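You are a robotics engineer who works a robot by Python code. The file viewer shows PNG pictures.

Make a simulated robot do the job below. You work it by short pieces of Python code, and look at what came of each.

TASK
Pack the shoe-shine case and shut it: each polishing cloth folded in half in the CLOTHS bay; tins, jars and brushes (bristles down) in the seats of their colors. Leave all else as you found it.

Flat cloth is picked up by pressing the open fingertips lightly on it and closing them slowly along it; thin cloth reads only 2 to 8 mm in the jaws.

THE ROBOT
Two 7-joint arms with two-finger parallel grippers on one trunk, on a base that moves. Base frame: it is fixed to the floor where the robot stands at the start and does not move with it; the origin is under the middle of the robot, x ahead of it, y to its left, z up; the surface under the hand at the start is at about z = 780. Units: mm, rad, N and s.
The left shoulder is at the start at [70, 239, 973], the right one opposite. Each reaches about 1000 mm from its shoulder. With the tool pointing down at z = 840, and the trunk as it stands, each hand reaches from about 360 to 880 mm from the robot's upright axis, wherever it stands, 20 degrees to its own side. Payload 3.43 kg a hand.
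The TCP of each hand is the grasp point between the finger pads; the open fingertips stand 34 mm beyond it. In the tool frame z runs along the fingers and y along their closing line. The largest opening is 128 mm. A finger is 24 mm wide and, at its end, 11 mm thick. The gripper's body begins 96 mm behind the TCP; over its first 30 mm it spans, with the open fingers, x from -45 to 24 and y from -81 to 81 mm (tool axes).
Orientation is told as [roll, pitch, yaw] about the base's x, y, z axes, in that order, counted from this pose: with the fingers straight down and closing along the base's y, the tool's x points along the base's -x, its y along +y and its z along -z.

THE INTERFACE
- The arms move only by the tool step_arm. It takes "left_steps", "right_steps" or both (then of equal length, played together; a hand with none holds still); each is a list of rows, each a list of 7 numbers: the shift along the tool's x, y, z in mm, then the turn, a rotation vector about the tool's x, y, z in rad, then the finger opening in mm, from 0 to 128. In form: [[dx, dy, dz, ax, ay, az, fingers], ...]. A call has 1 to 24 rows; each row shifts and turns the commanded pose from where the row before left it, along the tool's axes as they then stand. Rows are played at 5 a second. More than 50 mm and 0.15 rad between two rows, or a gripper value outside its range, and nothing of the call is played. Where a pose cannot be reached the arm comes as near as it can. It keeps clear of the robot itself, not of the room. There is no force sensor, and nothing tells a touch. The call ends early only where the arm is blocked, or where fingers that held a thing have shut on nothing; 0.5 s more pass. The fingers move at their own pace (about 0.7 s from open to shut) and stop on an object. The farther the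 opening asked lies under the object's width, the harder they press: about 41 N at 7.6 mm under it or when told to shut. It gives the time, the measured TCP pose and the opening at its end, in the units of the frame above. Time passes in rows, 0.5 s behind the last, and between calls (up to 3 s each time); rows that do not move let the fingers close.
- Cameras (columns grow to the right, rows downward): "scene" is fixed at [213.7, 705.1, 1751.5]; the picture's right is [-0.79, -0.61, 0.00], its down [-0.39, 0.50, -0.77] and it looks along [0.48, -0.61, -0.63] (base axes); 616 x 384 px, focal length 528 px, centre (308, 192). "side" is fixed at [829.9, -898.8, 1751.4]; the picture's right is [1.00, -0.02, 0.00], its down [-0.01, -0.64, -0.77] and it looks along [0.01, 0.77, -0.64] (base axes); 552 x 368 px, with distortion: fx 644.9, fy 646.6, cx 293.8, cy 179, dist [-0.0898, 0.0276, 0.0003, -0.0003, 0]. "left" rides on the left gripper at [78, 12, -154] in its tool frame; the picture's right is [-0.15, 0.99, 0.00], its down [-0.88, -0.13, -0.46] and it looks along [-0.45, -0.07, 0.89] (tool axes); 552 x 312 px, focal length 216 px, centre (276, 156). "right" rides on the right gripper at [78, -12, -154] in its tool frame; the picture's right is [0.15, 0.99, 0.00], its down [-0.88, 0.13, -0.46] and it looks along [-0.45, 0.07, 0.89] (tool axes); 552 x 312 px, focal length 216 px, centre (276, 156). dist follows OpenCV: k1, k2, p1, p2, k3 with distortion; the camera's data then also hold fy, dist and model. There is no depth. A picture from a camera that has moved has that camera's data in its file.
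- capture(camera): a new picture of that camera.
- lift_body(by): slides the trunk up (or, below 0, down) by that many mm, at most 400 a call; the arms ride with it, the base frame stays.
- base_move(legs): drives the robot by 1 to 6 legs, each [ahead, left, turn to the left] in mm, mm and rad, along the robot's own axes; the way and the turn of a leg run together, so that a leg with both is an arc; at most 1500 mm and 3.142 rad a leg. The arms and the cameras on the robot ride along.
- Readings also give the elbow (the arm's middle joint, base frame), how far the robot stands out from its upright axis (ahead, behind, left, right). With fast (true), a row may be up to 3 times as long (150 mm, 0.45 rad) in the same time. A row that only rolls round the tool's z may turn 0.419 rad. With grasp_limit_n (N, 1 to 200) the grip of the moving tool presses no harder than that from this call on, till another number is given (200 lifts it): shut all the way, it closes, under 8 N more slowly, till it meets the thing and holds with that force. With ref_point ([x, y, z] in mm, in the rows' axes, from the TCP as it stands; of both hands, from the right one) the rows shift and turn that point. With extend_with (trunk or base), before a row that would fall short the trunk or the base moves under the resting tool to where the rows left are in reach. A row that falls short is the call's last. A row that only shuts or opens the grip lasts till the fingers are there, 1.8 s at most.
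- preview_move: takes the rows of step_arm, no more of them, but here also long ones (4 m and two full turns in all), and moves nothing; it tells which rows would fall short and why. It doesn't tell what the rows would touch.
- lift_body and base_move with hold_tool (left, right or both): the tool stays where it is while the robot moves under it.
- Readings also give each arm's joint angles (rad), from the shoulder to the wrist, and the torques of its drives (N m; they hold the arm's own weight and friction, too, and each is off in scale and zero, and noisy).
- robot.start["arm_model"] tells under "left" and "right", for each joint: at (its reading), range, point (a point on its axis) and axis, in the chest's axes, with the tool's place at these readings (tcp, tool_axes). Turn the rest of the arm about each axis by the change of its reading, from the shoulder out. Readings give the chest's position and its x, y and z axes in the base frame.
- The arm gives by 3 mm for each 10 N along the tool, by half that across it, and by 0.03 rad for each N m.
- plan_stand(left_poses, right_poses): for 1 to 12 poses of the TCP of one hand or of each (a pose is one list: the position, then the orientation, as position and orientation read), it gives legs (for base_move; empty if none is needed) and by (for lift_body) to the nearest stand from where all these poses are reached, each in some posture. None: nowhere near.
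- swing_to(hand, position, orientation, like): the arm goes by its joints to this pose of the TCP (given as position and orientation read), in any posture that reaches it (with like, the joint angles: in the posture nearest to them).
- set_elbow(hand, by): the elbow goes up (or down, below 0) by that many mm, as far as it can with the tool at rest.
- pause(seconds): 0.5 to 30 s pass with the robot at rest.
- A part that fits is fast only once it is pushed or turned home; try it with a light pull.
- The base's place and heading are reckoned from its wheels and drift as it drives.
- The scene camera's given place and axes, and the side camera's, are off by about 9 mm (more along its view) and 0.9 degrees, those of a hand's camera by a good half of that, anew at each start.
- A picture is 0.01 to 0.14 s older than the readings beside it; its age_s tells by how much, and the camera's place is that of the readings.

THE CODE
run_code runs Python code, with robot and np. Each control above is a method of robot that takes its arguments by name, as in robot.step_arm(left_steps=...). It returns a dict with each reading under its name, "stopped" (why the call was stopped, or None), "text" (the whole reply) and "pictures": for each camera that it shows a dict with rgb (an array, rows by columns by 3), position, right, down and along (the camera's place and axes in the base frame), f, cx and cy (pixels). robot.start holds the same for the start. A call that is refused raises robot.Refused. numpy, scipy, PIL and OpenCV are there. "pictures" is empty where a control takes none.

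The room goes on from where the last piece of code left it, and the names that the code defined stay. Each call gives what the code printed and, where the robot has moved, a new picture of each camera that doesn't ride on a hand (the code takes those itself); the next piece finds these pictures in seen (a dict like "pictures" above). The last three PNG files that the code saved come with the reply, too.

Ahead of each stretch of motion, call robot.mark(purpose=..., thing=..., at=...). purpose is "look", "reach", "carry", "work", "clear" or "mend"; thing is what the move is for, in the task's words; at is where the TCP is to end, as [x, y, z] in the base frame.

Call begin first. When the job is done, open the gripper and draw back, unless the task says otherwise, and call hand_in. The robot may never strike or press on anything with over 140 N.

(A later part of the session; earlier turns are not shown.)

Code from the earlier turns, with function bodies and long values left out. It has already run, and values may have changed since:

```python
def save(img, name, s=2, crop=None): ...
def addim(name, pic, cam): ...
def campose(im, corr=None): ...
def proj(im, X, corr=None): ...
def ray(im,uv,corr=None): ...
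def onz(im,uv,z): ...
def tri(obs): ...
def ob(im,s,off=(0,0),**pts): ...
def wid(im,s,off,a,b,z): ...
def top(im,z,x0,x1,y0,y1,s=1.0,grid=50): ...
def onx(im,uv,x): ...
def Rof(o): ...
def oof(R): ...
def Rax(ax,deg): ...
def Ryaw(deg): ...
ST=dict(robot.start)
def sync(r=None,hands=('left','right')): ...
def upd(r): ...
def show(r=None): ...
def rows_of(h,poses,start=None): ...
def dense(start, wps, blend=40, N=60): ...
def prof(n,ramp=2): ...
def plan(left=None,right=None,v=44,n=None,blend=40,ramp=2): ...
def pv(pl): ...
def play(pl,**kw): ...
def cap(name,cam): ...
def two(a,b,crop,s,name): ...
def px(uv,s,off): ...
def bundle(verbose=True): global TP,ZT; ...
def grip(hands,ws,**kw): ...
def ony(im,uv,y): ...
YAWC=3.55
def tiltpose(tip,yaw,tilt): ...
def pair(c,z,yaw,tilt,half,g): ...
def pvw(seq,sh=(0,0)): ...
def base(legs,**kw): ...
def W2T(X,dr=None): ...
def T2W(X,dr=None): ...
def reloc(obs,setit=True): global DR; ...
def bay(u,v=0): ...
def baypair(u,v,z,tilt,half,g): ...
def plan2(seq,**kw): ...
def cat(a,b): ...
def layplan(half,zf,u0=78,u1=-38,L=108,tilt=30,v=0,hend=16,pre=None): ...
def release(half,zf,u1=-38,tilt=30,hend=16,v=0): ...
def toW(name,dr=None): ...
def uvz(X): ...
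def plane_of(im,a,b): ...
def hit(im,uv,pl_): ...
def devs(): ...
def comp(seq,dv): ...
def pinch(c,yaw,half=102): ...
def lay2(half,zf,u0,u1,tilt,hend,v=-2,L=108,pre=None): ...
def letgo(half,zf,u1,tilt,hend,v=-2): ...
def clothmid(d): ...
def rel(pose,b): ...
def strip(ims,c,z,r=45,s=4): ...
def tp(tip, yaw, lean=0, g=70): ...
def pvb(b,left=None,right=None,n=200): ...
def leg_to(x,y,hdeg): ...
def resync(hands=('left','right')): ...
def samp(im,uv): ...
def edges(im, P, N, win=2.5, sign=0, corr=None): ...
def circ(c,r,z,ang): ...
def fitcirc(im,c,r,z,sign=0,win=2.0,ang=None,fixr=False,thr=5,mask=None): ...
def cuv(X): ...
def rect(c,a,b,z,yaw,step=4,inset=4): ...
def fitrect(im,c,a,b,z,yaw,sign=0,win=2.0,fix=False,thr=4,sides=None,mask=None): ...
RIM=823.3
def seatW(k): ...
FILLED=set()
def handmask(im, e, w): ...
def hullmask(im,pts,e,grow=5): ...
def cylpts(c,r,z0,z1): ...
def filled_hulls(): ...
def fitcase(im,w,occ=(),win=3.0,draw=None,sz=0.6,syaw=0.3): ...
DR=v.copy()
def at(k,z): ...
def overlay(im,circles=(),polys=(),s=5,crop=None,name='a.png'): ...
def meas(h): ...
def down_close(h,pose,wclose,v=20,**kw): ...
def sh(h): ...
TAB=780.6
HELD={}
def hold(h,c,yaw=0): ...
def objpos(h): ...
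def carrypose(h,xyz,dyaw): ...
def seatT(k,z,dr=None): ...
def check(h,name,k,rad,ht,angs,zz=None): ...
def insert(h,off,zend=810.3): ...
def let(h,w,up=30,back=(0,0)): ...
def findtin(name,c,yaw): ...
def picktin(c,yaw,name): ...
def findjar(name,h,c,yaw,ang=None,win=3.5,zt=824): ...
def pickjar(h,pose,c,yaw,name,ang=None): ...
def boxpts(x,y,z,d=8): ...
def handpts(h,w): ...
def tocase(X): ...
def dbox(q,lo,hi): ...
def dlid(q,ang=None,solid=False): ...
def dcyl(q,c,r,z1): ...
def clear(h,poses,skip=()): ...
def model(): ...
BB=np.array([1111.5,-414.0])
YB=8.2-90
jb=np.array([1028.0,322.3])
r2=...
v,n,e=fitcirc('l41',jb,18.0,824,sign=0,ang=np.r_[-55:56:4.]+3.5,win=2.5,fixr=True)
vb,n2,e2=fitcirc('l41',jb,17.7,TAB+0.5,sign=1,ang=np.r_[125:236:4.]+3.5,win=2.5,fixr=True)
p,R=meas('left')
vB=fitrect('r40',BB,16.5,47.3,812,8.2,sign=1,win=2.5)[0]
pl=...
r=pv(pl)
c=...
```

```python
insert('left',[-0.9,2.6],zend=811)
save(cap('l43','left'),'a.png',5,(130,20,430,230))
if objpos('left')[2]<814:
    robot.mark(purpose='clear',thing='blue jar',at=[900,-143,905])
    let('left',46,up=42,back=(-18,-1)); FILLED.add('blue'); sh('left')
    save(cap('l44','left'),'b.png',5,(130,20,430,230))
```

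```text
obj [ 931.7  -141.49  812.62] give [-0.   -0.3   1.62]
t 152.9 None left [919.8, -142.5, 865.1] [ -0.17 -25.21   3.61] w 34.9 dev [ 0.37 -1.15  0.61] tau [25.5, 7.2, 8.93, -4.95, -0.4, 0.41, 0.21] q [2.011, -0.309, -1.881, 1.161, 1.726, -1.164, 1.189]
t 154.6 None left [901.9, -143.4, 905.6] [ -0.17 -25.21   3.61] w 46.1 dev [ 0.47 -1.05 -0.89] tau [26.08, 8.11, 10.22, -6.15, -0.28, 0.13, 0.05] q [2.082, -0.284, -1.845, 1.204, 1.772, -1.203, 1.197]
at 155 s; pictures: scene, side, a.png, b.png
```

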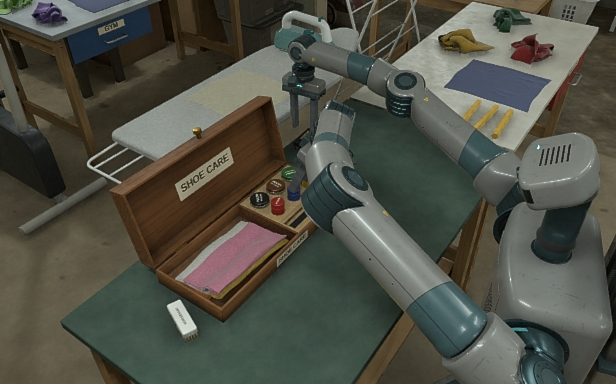

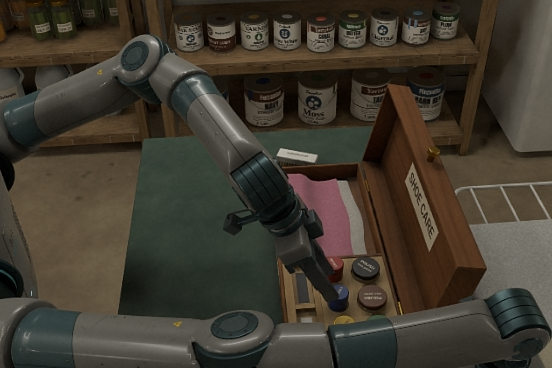

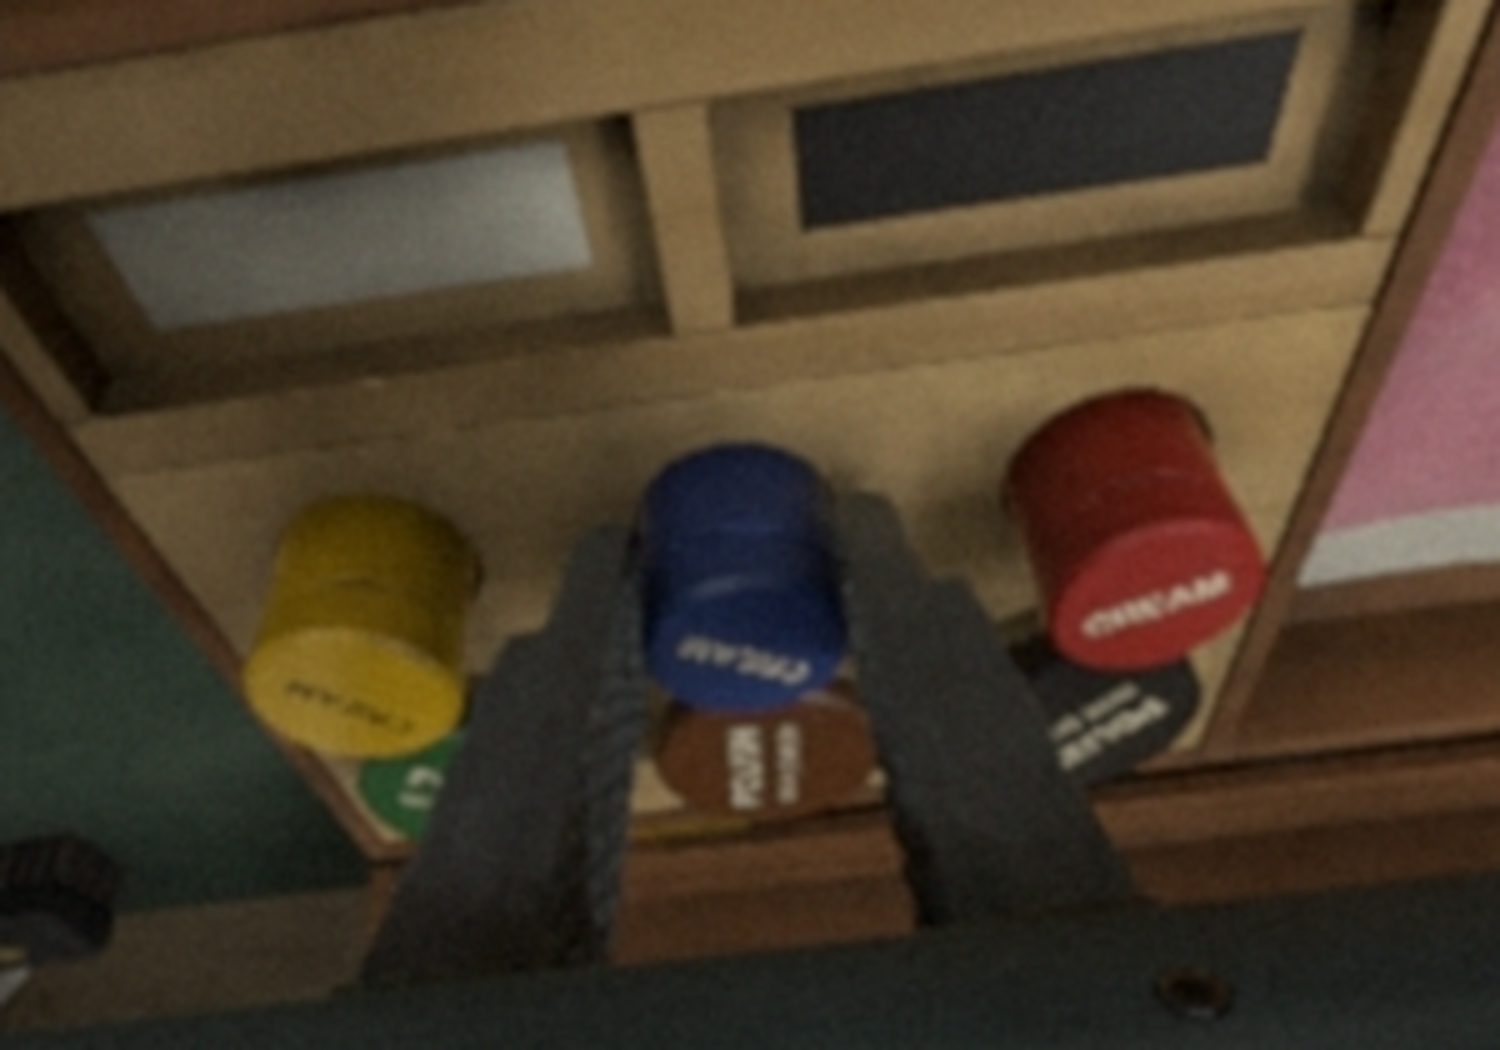

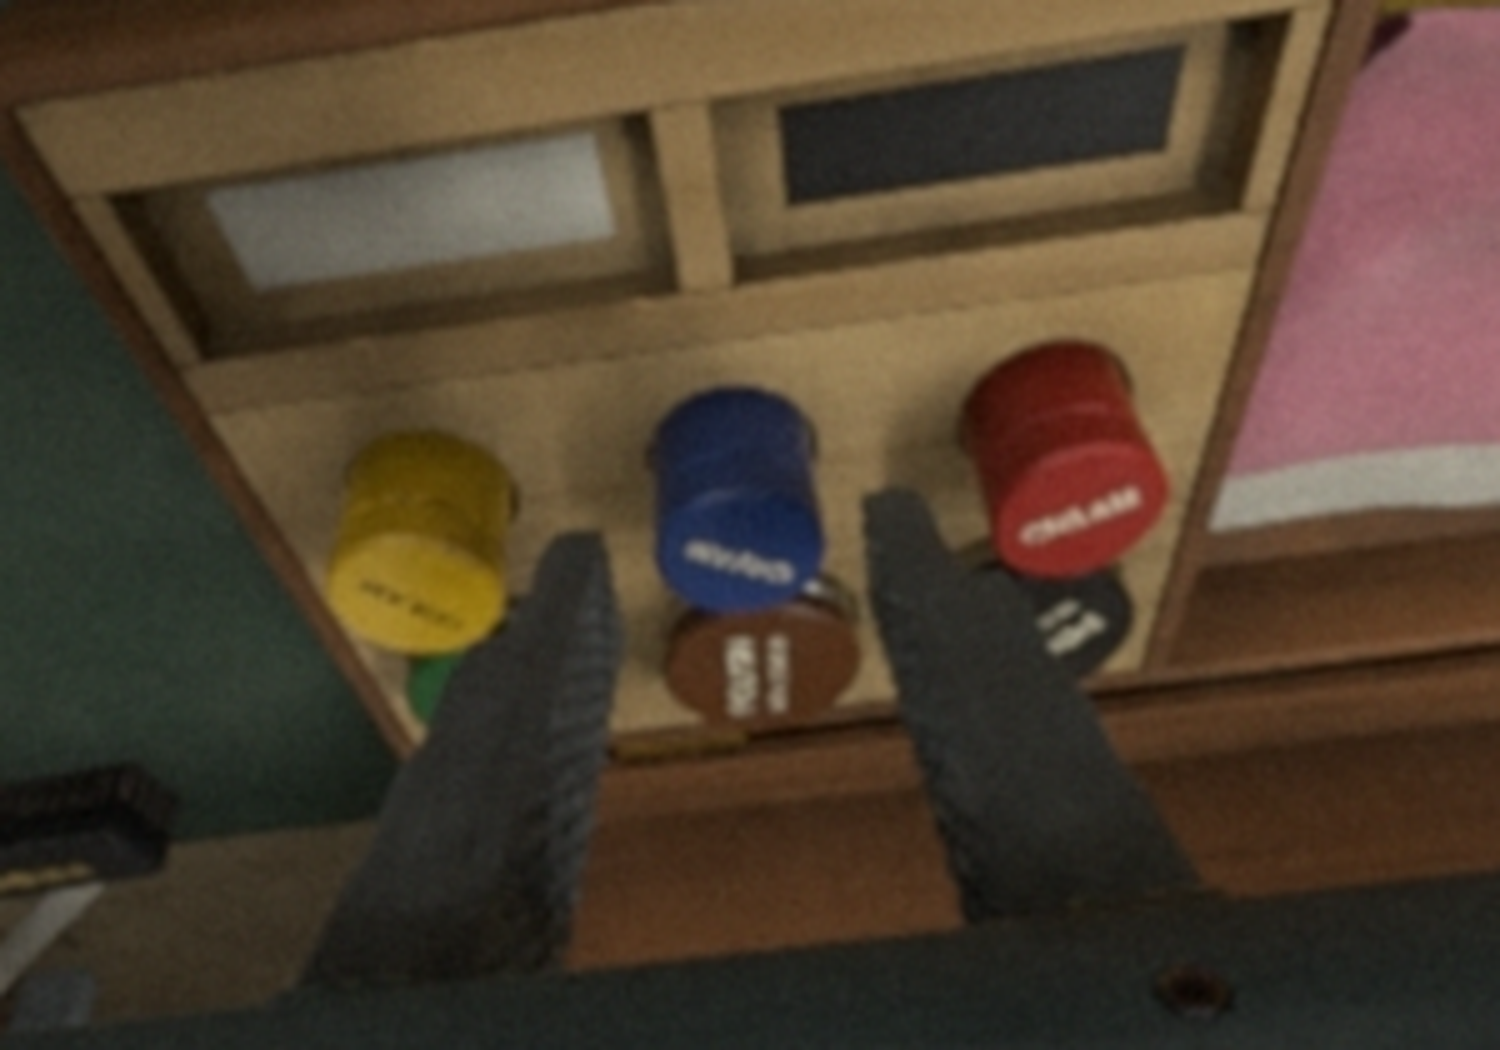

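```python
BB=np.array([1111.5,-415.0]); YB=8.0-90
BW=W2T([865.5,314.8,0])[:2]; YW=-18.3
resync()
away=[tp([*BB,797],YB,0,52)]
for ln in (20,25,30):
    ls=[tp([900,100,885],-8,24,54),tp([*BW,845],YW,ln,54),tp([*BW,799],YW,ln,54),tp([*BW,885],YW,ln,54),tp([850,0,885],-60,ln,54),tp([*seatT('bwhite',0)[:2],880],-86.45,ln,54),tp([*seatT('bwhite',0)[:2],829],-86.45,ln,54)]
    print(ln,end=' '); pv({'left':ls,'right':away*len(ls)})
```

```text
20 7 rows: every row is in reach
25 7 rows: every row is in reach
30 7 rows: every row is in reach
at 155 s; pictures: scene, side
```

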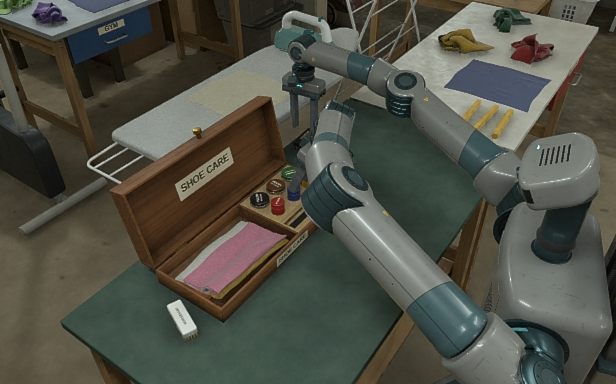

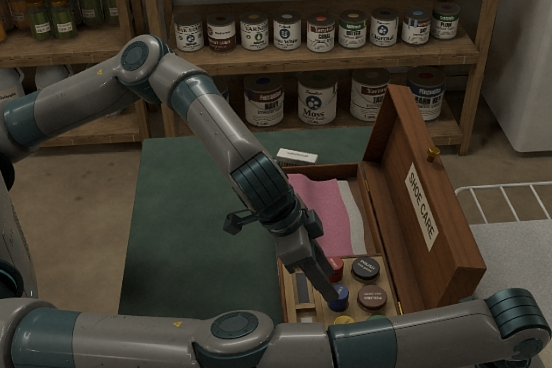

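```python
LN=22
pl=plan(left=[tp([880,-60,888],0,24,50),tp([868,250,880],-14,LN,54),tp([BW[0]-8,BW[1]+3,843],YW,LN,54)],right=[tp([*BB,797],YB,0,52)],v=46,blend=60)
clear('left',pl['left'])
for h in pl: pl[h].append(pl[h][-1])
pl['right'][-1]=(*pl['right'][-1][:2],20)
robot.mark(purpose='reach',thing='black brush',at=[1111,-415,831])
play(pl); show()
cap('r45','right'); cap('l45','left')
p,R=meas('right')
for z in (811,812,813): print(z,fitrect('r45',BB,16.3,47.4,z,8,sign=0,win=2,mask=lambda e:handmask('r45',e,33)))
overlay('r45',polys=[rect(BB,16.3,47.4,812,8,inset=0)[0]],s=8,crop=(225,70,345,200))
vW=fitrect('l45',BW,16.4,47.3,812.5,71.7,sign=-1,win=3,sides=[(1,0),(-1,0),(0,-1)],fix=True); print('white',vW)
overlay('l45',polys=[rect(vW[0],16.4,47.3,812.5,vW[0][2],inset=0)[0]],s=7,crop=(215,50,345,190),name='b.png')
```

```text
clearance {'case': (24.1, 'fing', 11), 'blue': (20.9, 'fing', 0), 'red': (23.4, 'fing', 0)}
t 158.9 stopped None base [226.6, -102.5, 0.344] chest [232.0, -102.0, 973.8]
  left [849.0, 320.7, 873.7] [ -0.29 -22.29 -17.99] w 55.0 dev [-1.02 -0.19 -0.82] q [1.953, 0.661, -1.859, 1.553, 1.794, -1.145, 0.202] tau [28.65, -4.13, 12.68, -3.79, -0.12, 0.61, 0.2] elb [449.0, 483.0, 1099.0]
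  right [1109.8, -413.8, 831.7] [ -0.52   0.11 -81.88] w 31.7 dev [-1.7  1.2  0.7] q [1.868, 0.737, -2.07, 0.632, -1.203, 1.583, -1.529] tau [28.71, -3.7, 6.82, -3.66, 0.1, -0.05, -0.04] elb [771.0, -446.0, 1058.0]
811 (array([1110.21, -415.46,    8.81,   15.14,   46.22]), 36, 0.19)
812 (array([1110.16, -415.02,    8.95,   15.05,   45.92]), 38, 0.18)
813 (array([1110.61, -414.64,    7.93,   14.83,   45.77]), 30, 0.12)
white (array([871.18, 314.28,  71.77,  16.4 ,  47.3 ]), 51, 0.1)
at 159 s; pictures: scene, side, a.png, b.png
```

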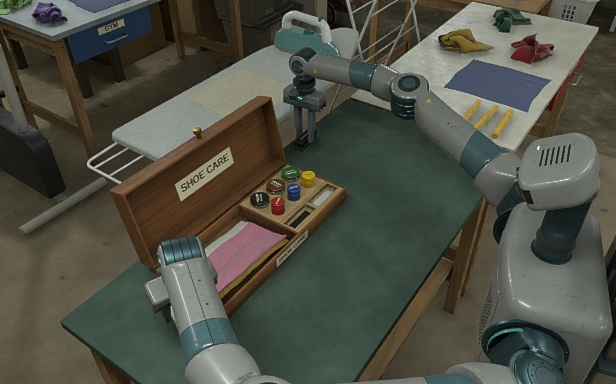

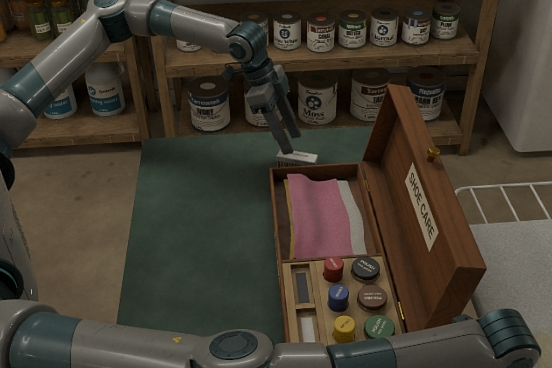

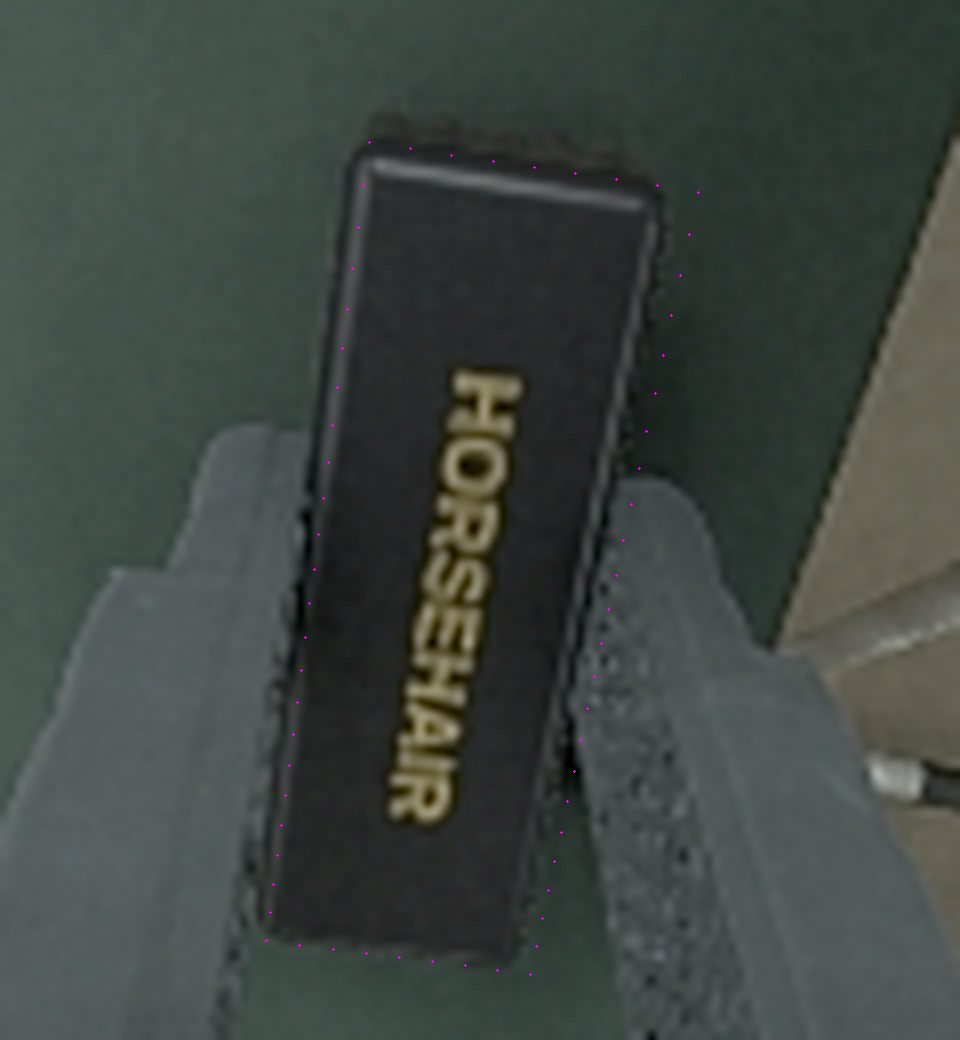

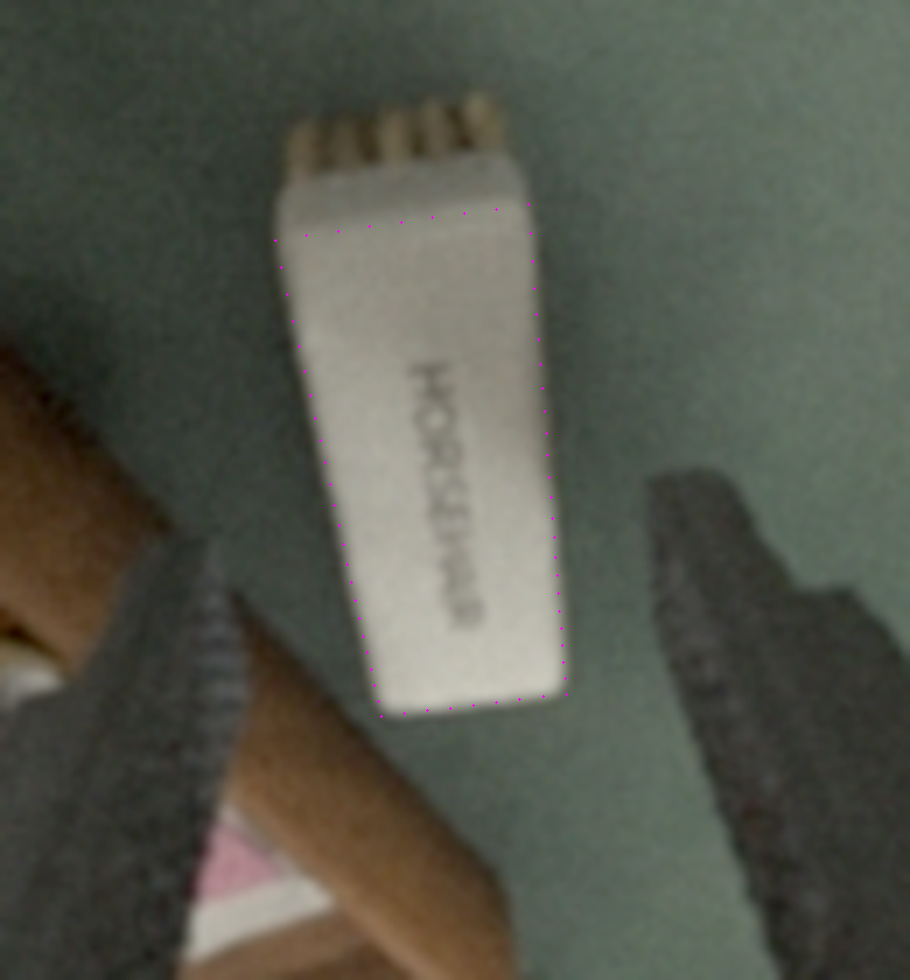

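```python
a,b=[onz('r45',px(u,8,(225,70)),813) for u in((488,371),(418,823))]; print('black text',(a+b)/2,np.linalg.norm(a-b))
a,b=[onz('l45',px(u,7,(215,50)),813) for u in((430,364),(465,631))]; print('white text',(a+b)/2,np.linalg.norm(a-b),vW[0])
print('near end bottom of handle',onz('r45',px((520,163),8,(225,70)),797),'bristle foot',onz('r45',px((520,128),8,(225,70)),781),'far end',onz('r45',px((395,957),8,(225,70)),812))
cB=np.array([1109.9,-415.4])
hold('right',cB,8.1)
robot.mark(purpose='carry',thing='black brush',at=list(map(float,seatT('bblack',863).round())))
c=objpos('right'); dy=YAWC+DR[2]-8.1
pl=plan(right=[carrypose('right',[c[0]-14,c[1]+1,830],0),carrypose('right',[880,-345,862],dy*0.7),carrypose('right',seatT('bblack',858)+[-6,-20,0],dy),carrypose('right',seatT('bblack',RIM+8),dy)],v=44,blend=40,ramp=2)
clear('right',pl['right']); clear('right',[(*carrypose('right',seatT('bblack',811),dy)[:2],42)])
print(np.round([tocase((p+R@HELD['right']['o'])[None])[0] for p,R,g in pl['right']],0).tolist())
r=pv(pl)
```

```text
black text [1110.64 -415.41  813.  ] 54.428026461905326
white text [872.6  314.59 813.  ] 53.49865598383247 [871.18 314.28  71.77  16.4   47.3 ]
near end bottom of handle [1104.84 -370.33  797.  ] bristle foot [1105.16 -369.06  781.  ] far end [1117.58 -462.    812.  ]
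clearance {'case': (24.4, 'fing', 14), 'table': (29.8, 'fing', 0), 'blue': (28.6, 'fing', 11), 'yellow': (28.6, 'fing', 10), 'red': (13.9, 'fing', 14)}
clearance {'case': (4.1, 'fing', 0), 'red': (4.5, 'fing', 0)}
[[155.0, -539.0, 793.0], [145.0, -536.0, 818.0], [114.0, -525.0, 834.0], [75.0, -510.0, 840.0], [36.0, -494.0, 846.0], [-3.0, -479.0, 852.0], [-41.0, -463.0, 858.0], [-64.0, -437.0, 861.0], [-69.0, -398.0, 861.0], [-69.0, -355.0, 860.0], [-70.0, -313.0, 860.0], [-71.0, -271.0, 859.0], [-71.0, -229.0, 857.0], [-67.0, -209.0, 842.0], [-64.0, -201.0, 831.0]]
15 rows: every row is in reach
at 159 s; pictures: scene, side
```

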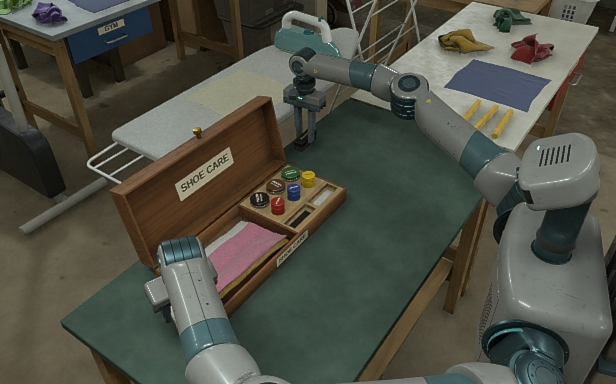

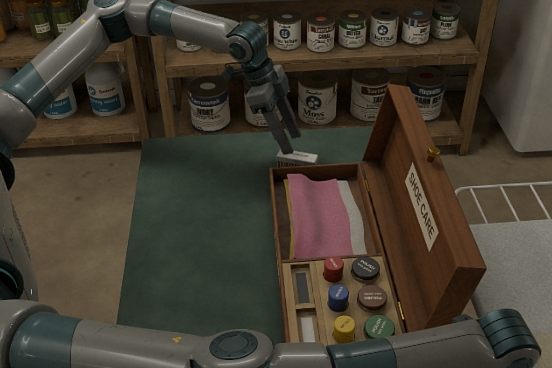

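```python
hold('right',(1109.95,-415.8),8.1)
pl=plan(right=[carrypose('right',[c[0]-14,c[1]+1,830],0),carrypose('right',[880,-345,862],dy*0.7),carrypose('right',seatT('bblack',858)+[-6,-20,0],dy),carrypose('right',seatT('bblack',RIM+8),dy)],v=44,blend=40,ramp=2)
play(pl); sh('right')
def checkb(h,name,k):
    cap(name,h); c=objpos(h); p,R=meas(h); Ro=R@HELD[h]['Ro']; yw=np.degrees(np.arctan2(Ro[1,0],Ro[0,0]))
    hull=np.vstack([rect(c,17,48,z,yw,inset=0)[0] for z in(c[2],c[2]+33)])
    v=fitcase(name,ST[h+'_gripper_width'],occ=[hull]); tgt=seatT(k,RIM,v)
    print('obj',c,'yaw',yw,'seat',tgt,'yaw',YAWC+v[2],'off',tgt[:2]-c[:2],'tilt',np.degrees(Ro[:2,2]))
    overlay(name,polys=[rect(c,16.2,46.6,c[2]+31.5,yw,inset=0)[0],rect(c,16,46.6,c[2],yw,inset=0,step=2)[0],W2T(model()[0],v)],s=6,crop=(160,30,400,215))
    return tgt,c,yw,v
tgt,c,yw,v=checkb('right','r46','bblack')
save(cap('si46','side'),'b.png',7,(260,225,405,368))
```

```text
t 162.6 None right [864.6, -88.7, 885.2] [ -0.29   0.29 -86.29] w 31.7 dev [-3.22  1.59  2.8 ] tau [25.4, -2.06, 9.88, -5.12, 0.0, -0.05, -0.06] q [2.157, 0.606, -2.044, 1.719, -1.11, 1.4, -0.333]
r46 case [ 4.75 -1.21  0.09  0.11] n {'bblack': 0, 'bwhite': 7} med 0.1
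obj [864.79 -90.54 834.09] yaw 3.6870789765381313 seat [868.49 -92.72 823.3 ] yaw 3.636076188932903 off [ 3.7  -2.18] tilt [-0.22 -0.19]
at 163 s; pictures: scene, side, a.png, b.png
```

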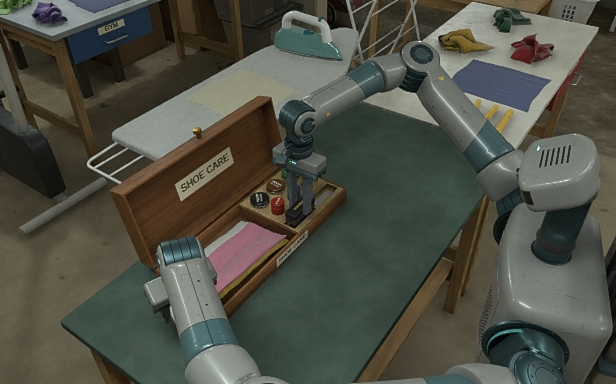

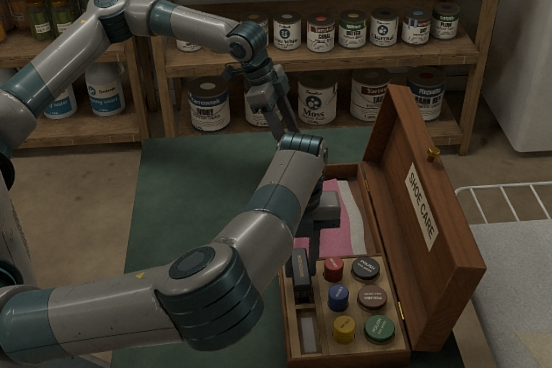

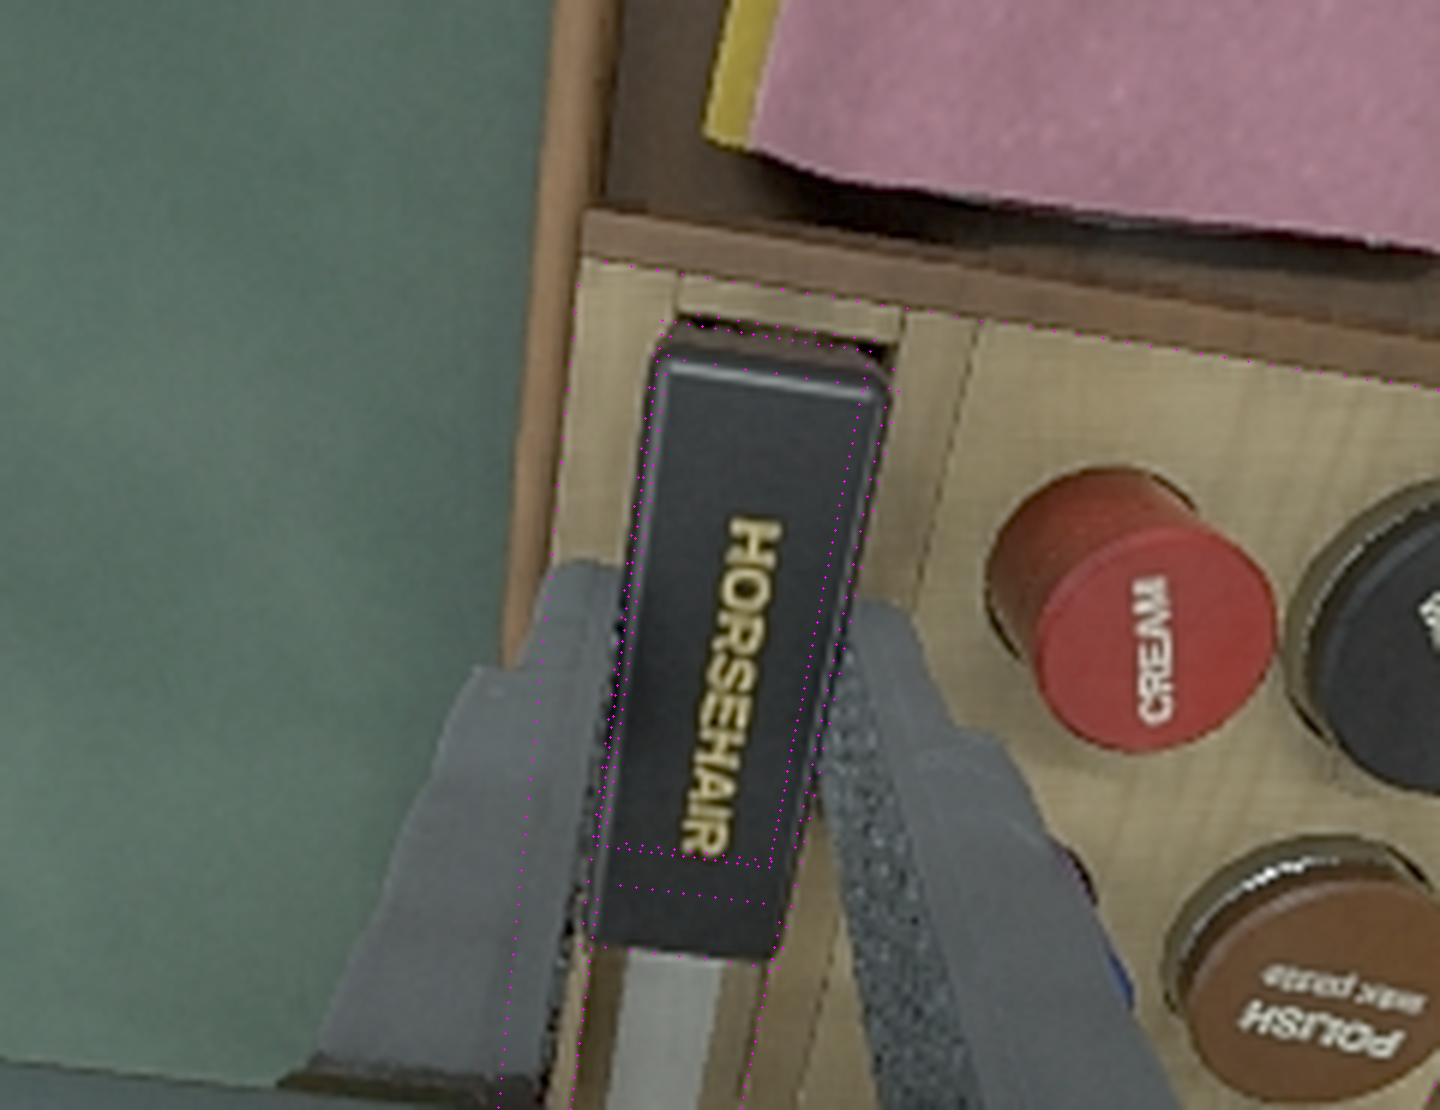

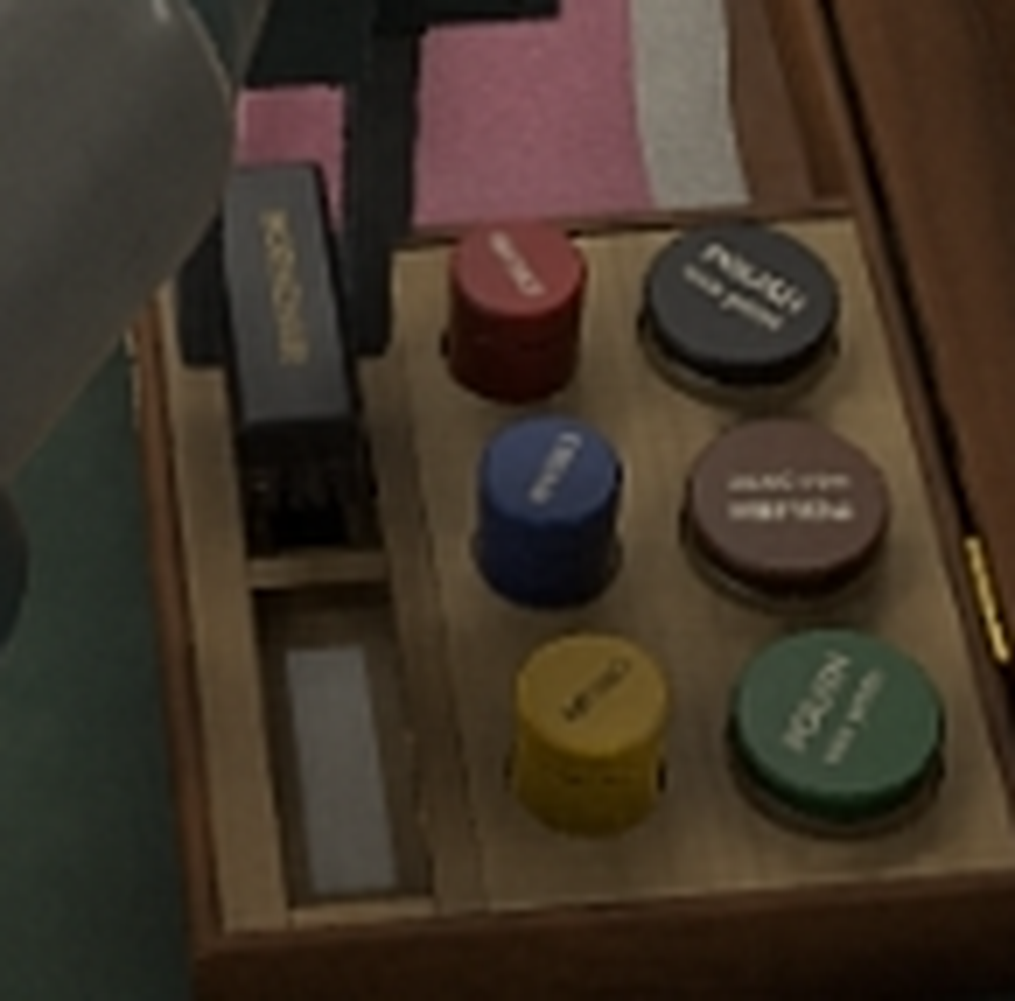

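```python
insert('right',[3.7,-2.4],zend=811)
save(cap('r47','right'),'a.png',6,(160,30,400,215))
```

```text
obj [869.37 -93.3  811.9 ] give [ 1.   -0.3   0.89]
t 164.4 None right [869.3, -91.4, 863.0] [ -0.4    0.23 -86.8 ] w 31.7 dev [-2.22  1.29  3.7 ] tau [25.04, -2.3, 9.13, -4.19, -0.04, -0.06, -0.09] q [2.126, 0.613, -2.054, 1.728, -1.14, 1.372, -0.323]
at 164 s; pictures: scene, side, a.png
```

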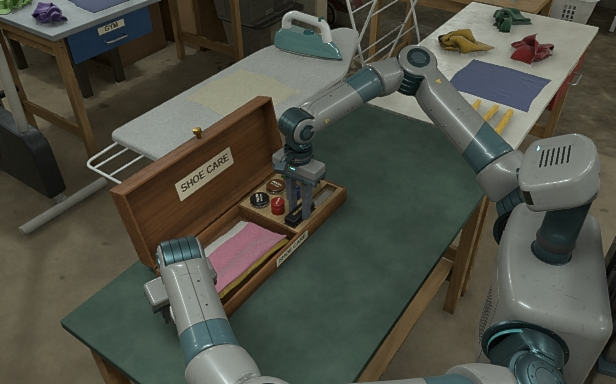

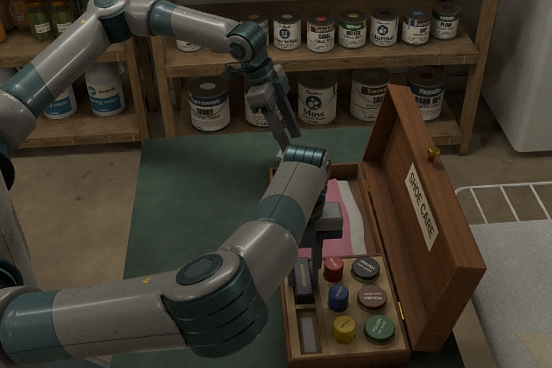

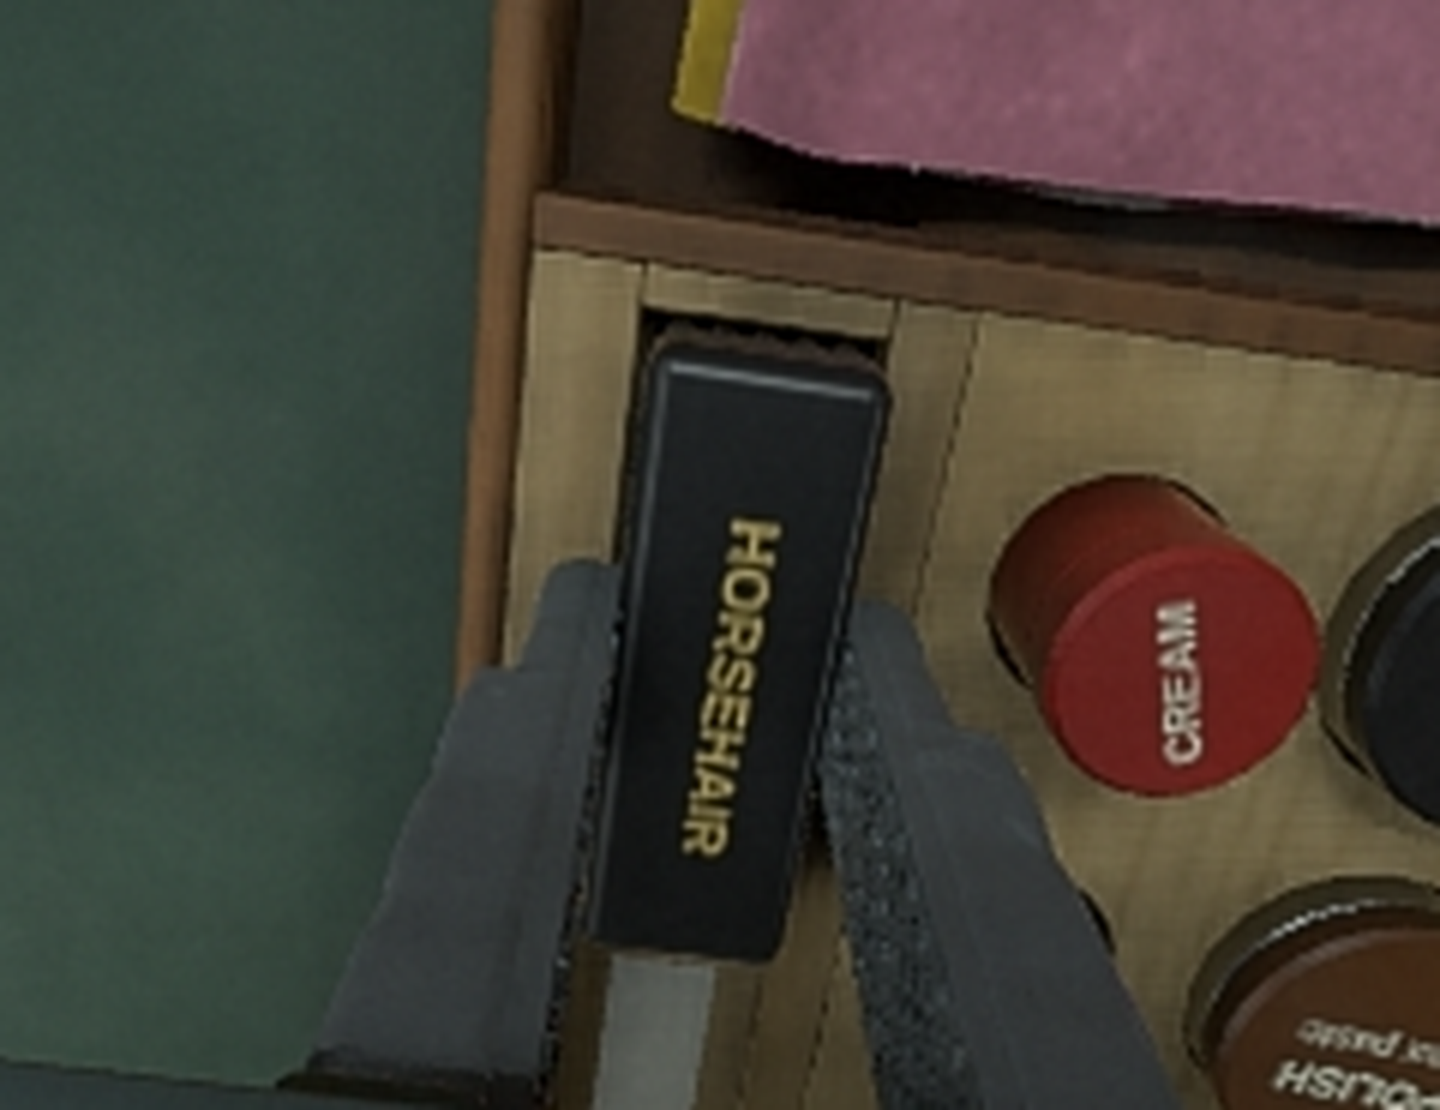

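```python
robot.mark(purpose='clear',thing='black brush',at=[867,-92,905])
let('right',39,up=42); FILLED.add('bblack')
cW=np.array([871.3,314.0]); YW=71.75-90
resync()
gp=tp([cW[0]+3*0.95,cW[1]-3*0.31,799],YW,LN,50)
pl=plan(left=[gp],right=[tp([840,-200,895],-65,6,44),tp([835,-420,910],-30,18,50)],v=46,blend=60)
clear('left',pl['left']); clear('right',pl['right'])
r=pv(pl)
if 'every row' in r['text']:
    for h in pl: pl[h].append(pl[h][-1])
    pl['left'][-1]=(*pl['left'][-1][:2],20)
    robot.mark(purpose='reach',thing='white brush',at=[862,317,831])
    play(pl); show()
    cap('l48','left')
    vW=fitrect('l48',cW,16.3,46.8,812.5,71.75,sign=-1,win=3,sides=[(1,0),(-1,0),(0,-1)],fix=True,mask=lambda e:np.ones(len(e),bool)); print('white',vW)
    overlay('l48',polys=[rect(vW[0],16.3,46.8,812.5,vW[0][2],inset=0)[0],rect(vW[0],16,46.8,TAB,vW[0][2],inset=0,step=2)[0]],s=7,crop=(215,50,345,200),name='b.png')
    save(cap('si48','side'),'a.png',7,(260,225,405,368))
```

```text
clearance {'case': (13.0, 'fing', 9), 'table': (13.9, 'fing', 9)}
clearance {'bblack': (27.4, 'fing', 0), 'red': (23.3, 'fing', 0)}
10 rows: every row is in reach
t 169.6 stopped None base [226.6, -102.5, 0.344] chest [231.0, -102.5, 973.2]
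  left [862.3, 315.8, 830.9] [  0.   -22.29 -18.22] w 31.7 dev [ 0.25 -1.26  0.38] q [1.897, 0.632, -1.894, 1.536, 1.758, -1.075, 0.211] tau [28.17, -3.08, 11.95, -3.56, 0.08, 0.39, 0.1] elb [464.0, 478.0, 1081.0]
  right [825.6, -415.1, 941.1] [ -0.23 -17.7  -30.02] w 50.9 dev [-0.3  -0.35 -1.24] q [2.489, 1.326, -2.035, 2.119, -1.487, 1.845, -1.566] tau [12.66, -14.34, 9.61, -3.7, -0.17, -0.04, -0.04] elb [597.0, -659.0, 1070.0]
white (array([871.9 , 312.69,  71.82,  16.3 ,  46.8 ]), 47, 0.22)
at 170 s; pictures: scene, side, b.png, a.png
```

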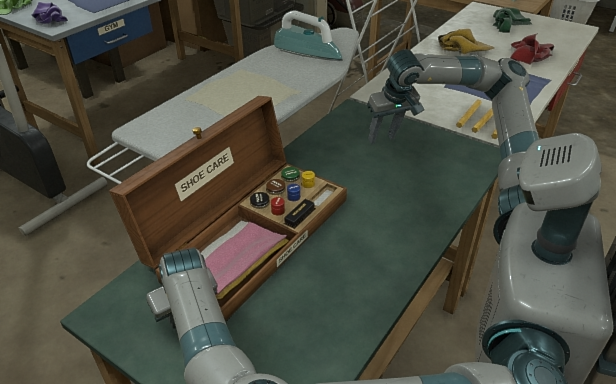

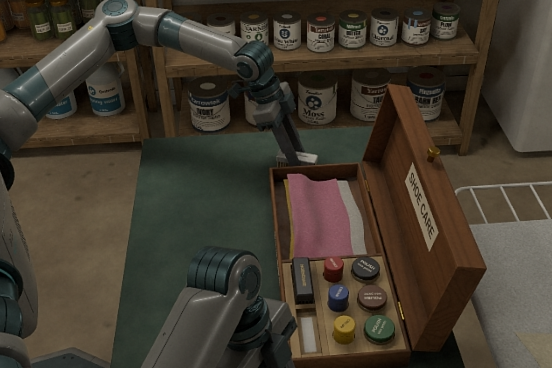

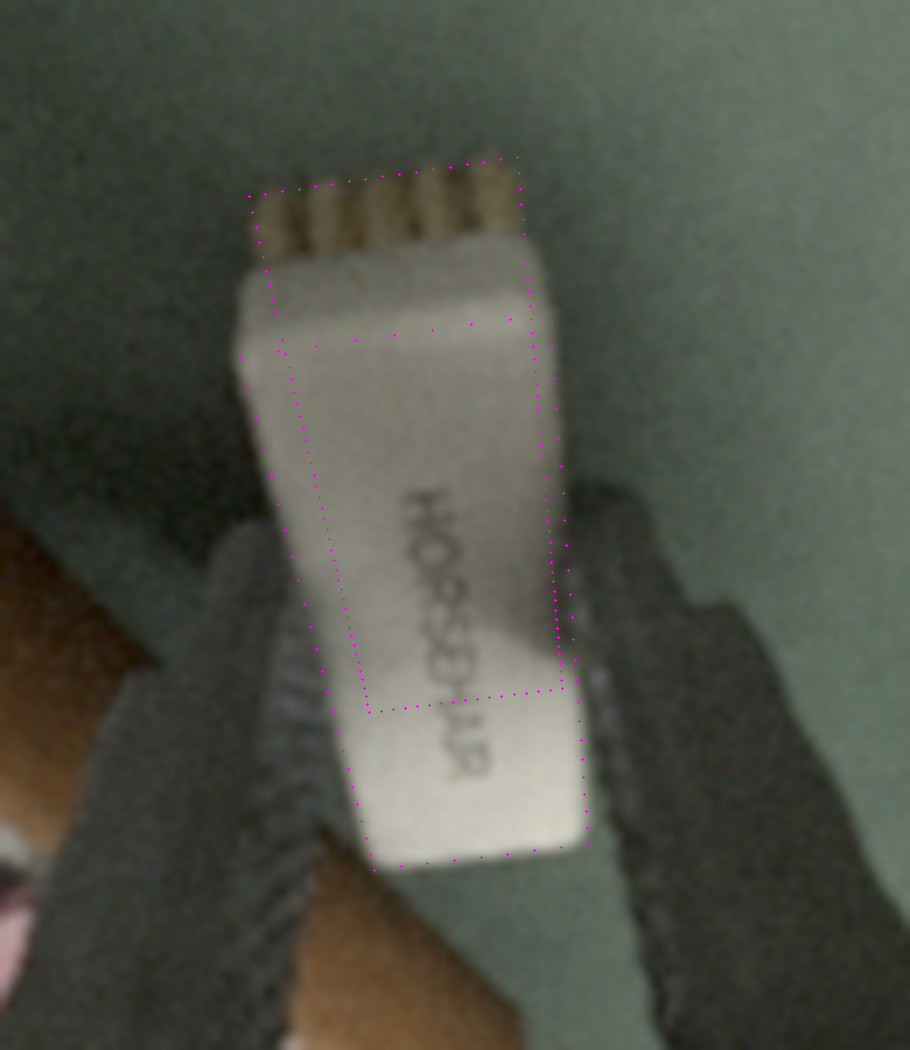

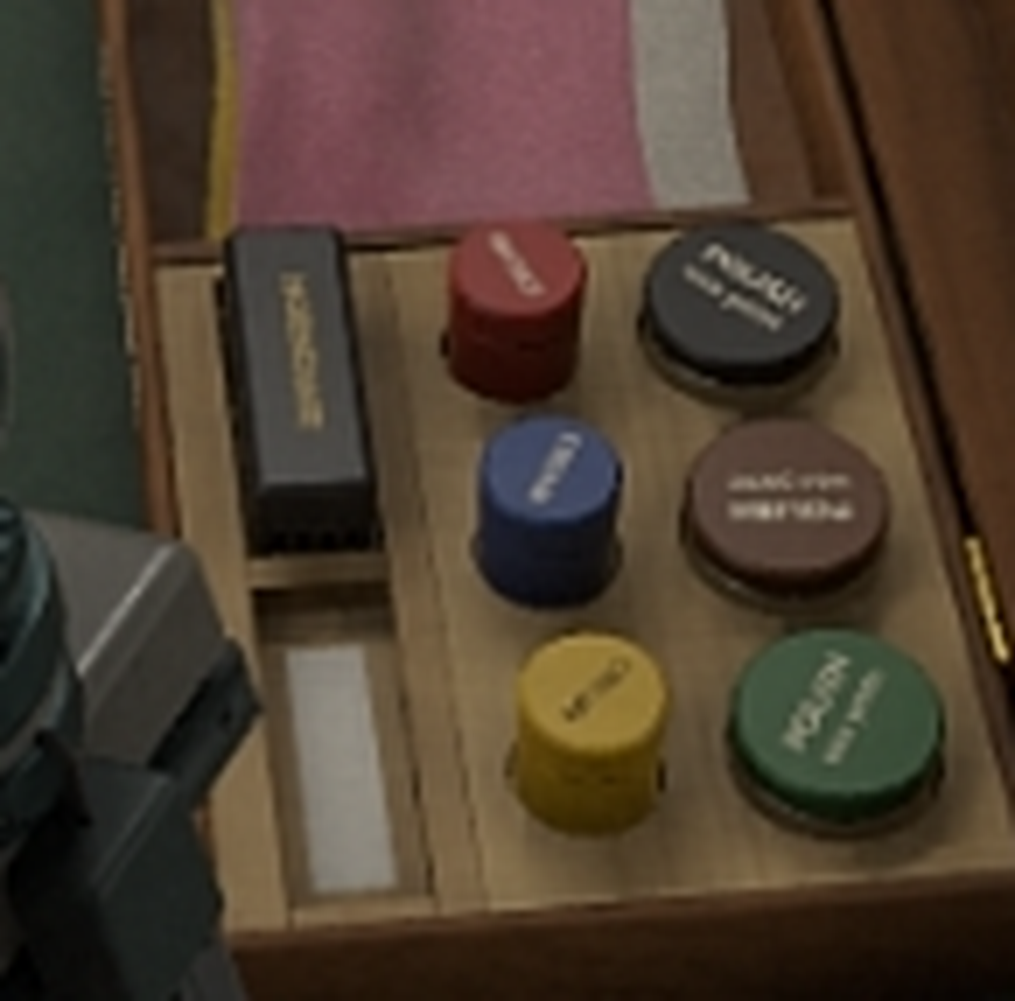

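```python
hold('left',(871.8,312.7),71.8)
robot.mark(purpose='carry',thing='white brush',at=list(map(float,(seatT('bwhite',863)+[0,10,0]).round())))
c=objpos('left'); dy=YAWC+DR[2]-71.8
pl=plan(left=[carrypose('left',[c[0]-3,c[1]+2,850],0),carrypose('left',[845,170,868],dy*0.4),carrypose('left',[855,-40,868],dy*0.95),carrypose('left',seatT('bwhite',866)+[-2,0,0],dy),carrypose('left',seatT('bwhite',RIM+9),dy)],v=44,blend=32,ramp=2)
clear('left',pl['left']); clear('left',[(*carrypose('left',seatT('bwhite',811),dy)[:2],40)])
print(np.round([tocase((p+R@HELD['left']['o'])[None])[0] for p,R,g in pl['left']],0).tolist())
r=pv(pl)
if 'every row' in r['text']:
    play(pl); sh('left')
    tgt,c,yw,v=checkb('left','l49','bwhite')
    save(cap('si49','side'),'b.png',7,(260,225,405,368))
```

```text
clearance {'case': (20.6, 'fing', 0), 'table': (28.1, 'fing', 0), 'yellow': (13.6, 'fing', 16)}
clearance {'case': (1.3, 'fing', 0), 'blue': (20.1, 'fing', 0), 'yellow': (10.6, 'fing', 0)}
[[-36.0, 205.0, 794.0], [-37.0, 205.0, 823.0], [-42.0, 190.0, 850.0], [-50.0, 153.0, 857.0], [-59.0, 114.0, 861.0], [-67.0, 75.0, 866.0], [-71.0, 35.0, 868.0], [-72.0, -7.0, 868.0], [-72.0, -48.0, 868.0], [-73.0, -89.0, 868.0], [-74.0, -131.0, 868.0], [-73.0, -173.0, 868.0], [-71.0, -215.0, 867.0], [-69.0, -258.0, 867.0], [-66.0, -299.0, 865.0], [-65.0, -309.0, 846.0], [-64.0, -309.0, 832.0]]
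17 rows: every row is in reach
t 173.7 None left [875.1, -191.3, 883.8] [  0.   -22.23 -86.52] w 31.7 dev [ 0.74 -0.76  1.15] tau [27.99, 5.26, 11.67, -3.43, 0.33, 0.48, 0.3] q [1.831, -0.269, -1.6, 0.962, 2.058, -1.314, -0.639]
l49 case [ 5.31  0.17 -0.11  0.26] n {'bwhite': 1} med 0.09
obj [ 875.73 -201.22  833.49] yaw 3.5034308113769237 seat [ 875.24 -199.12  823.3 ] yaw 3.4431118217778574 off [-0.49  2.1 ] tilt [ 0.   -0.06]
at 174 s; pictures: scene, side, a.png, b.png
```

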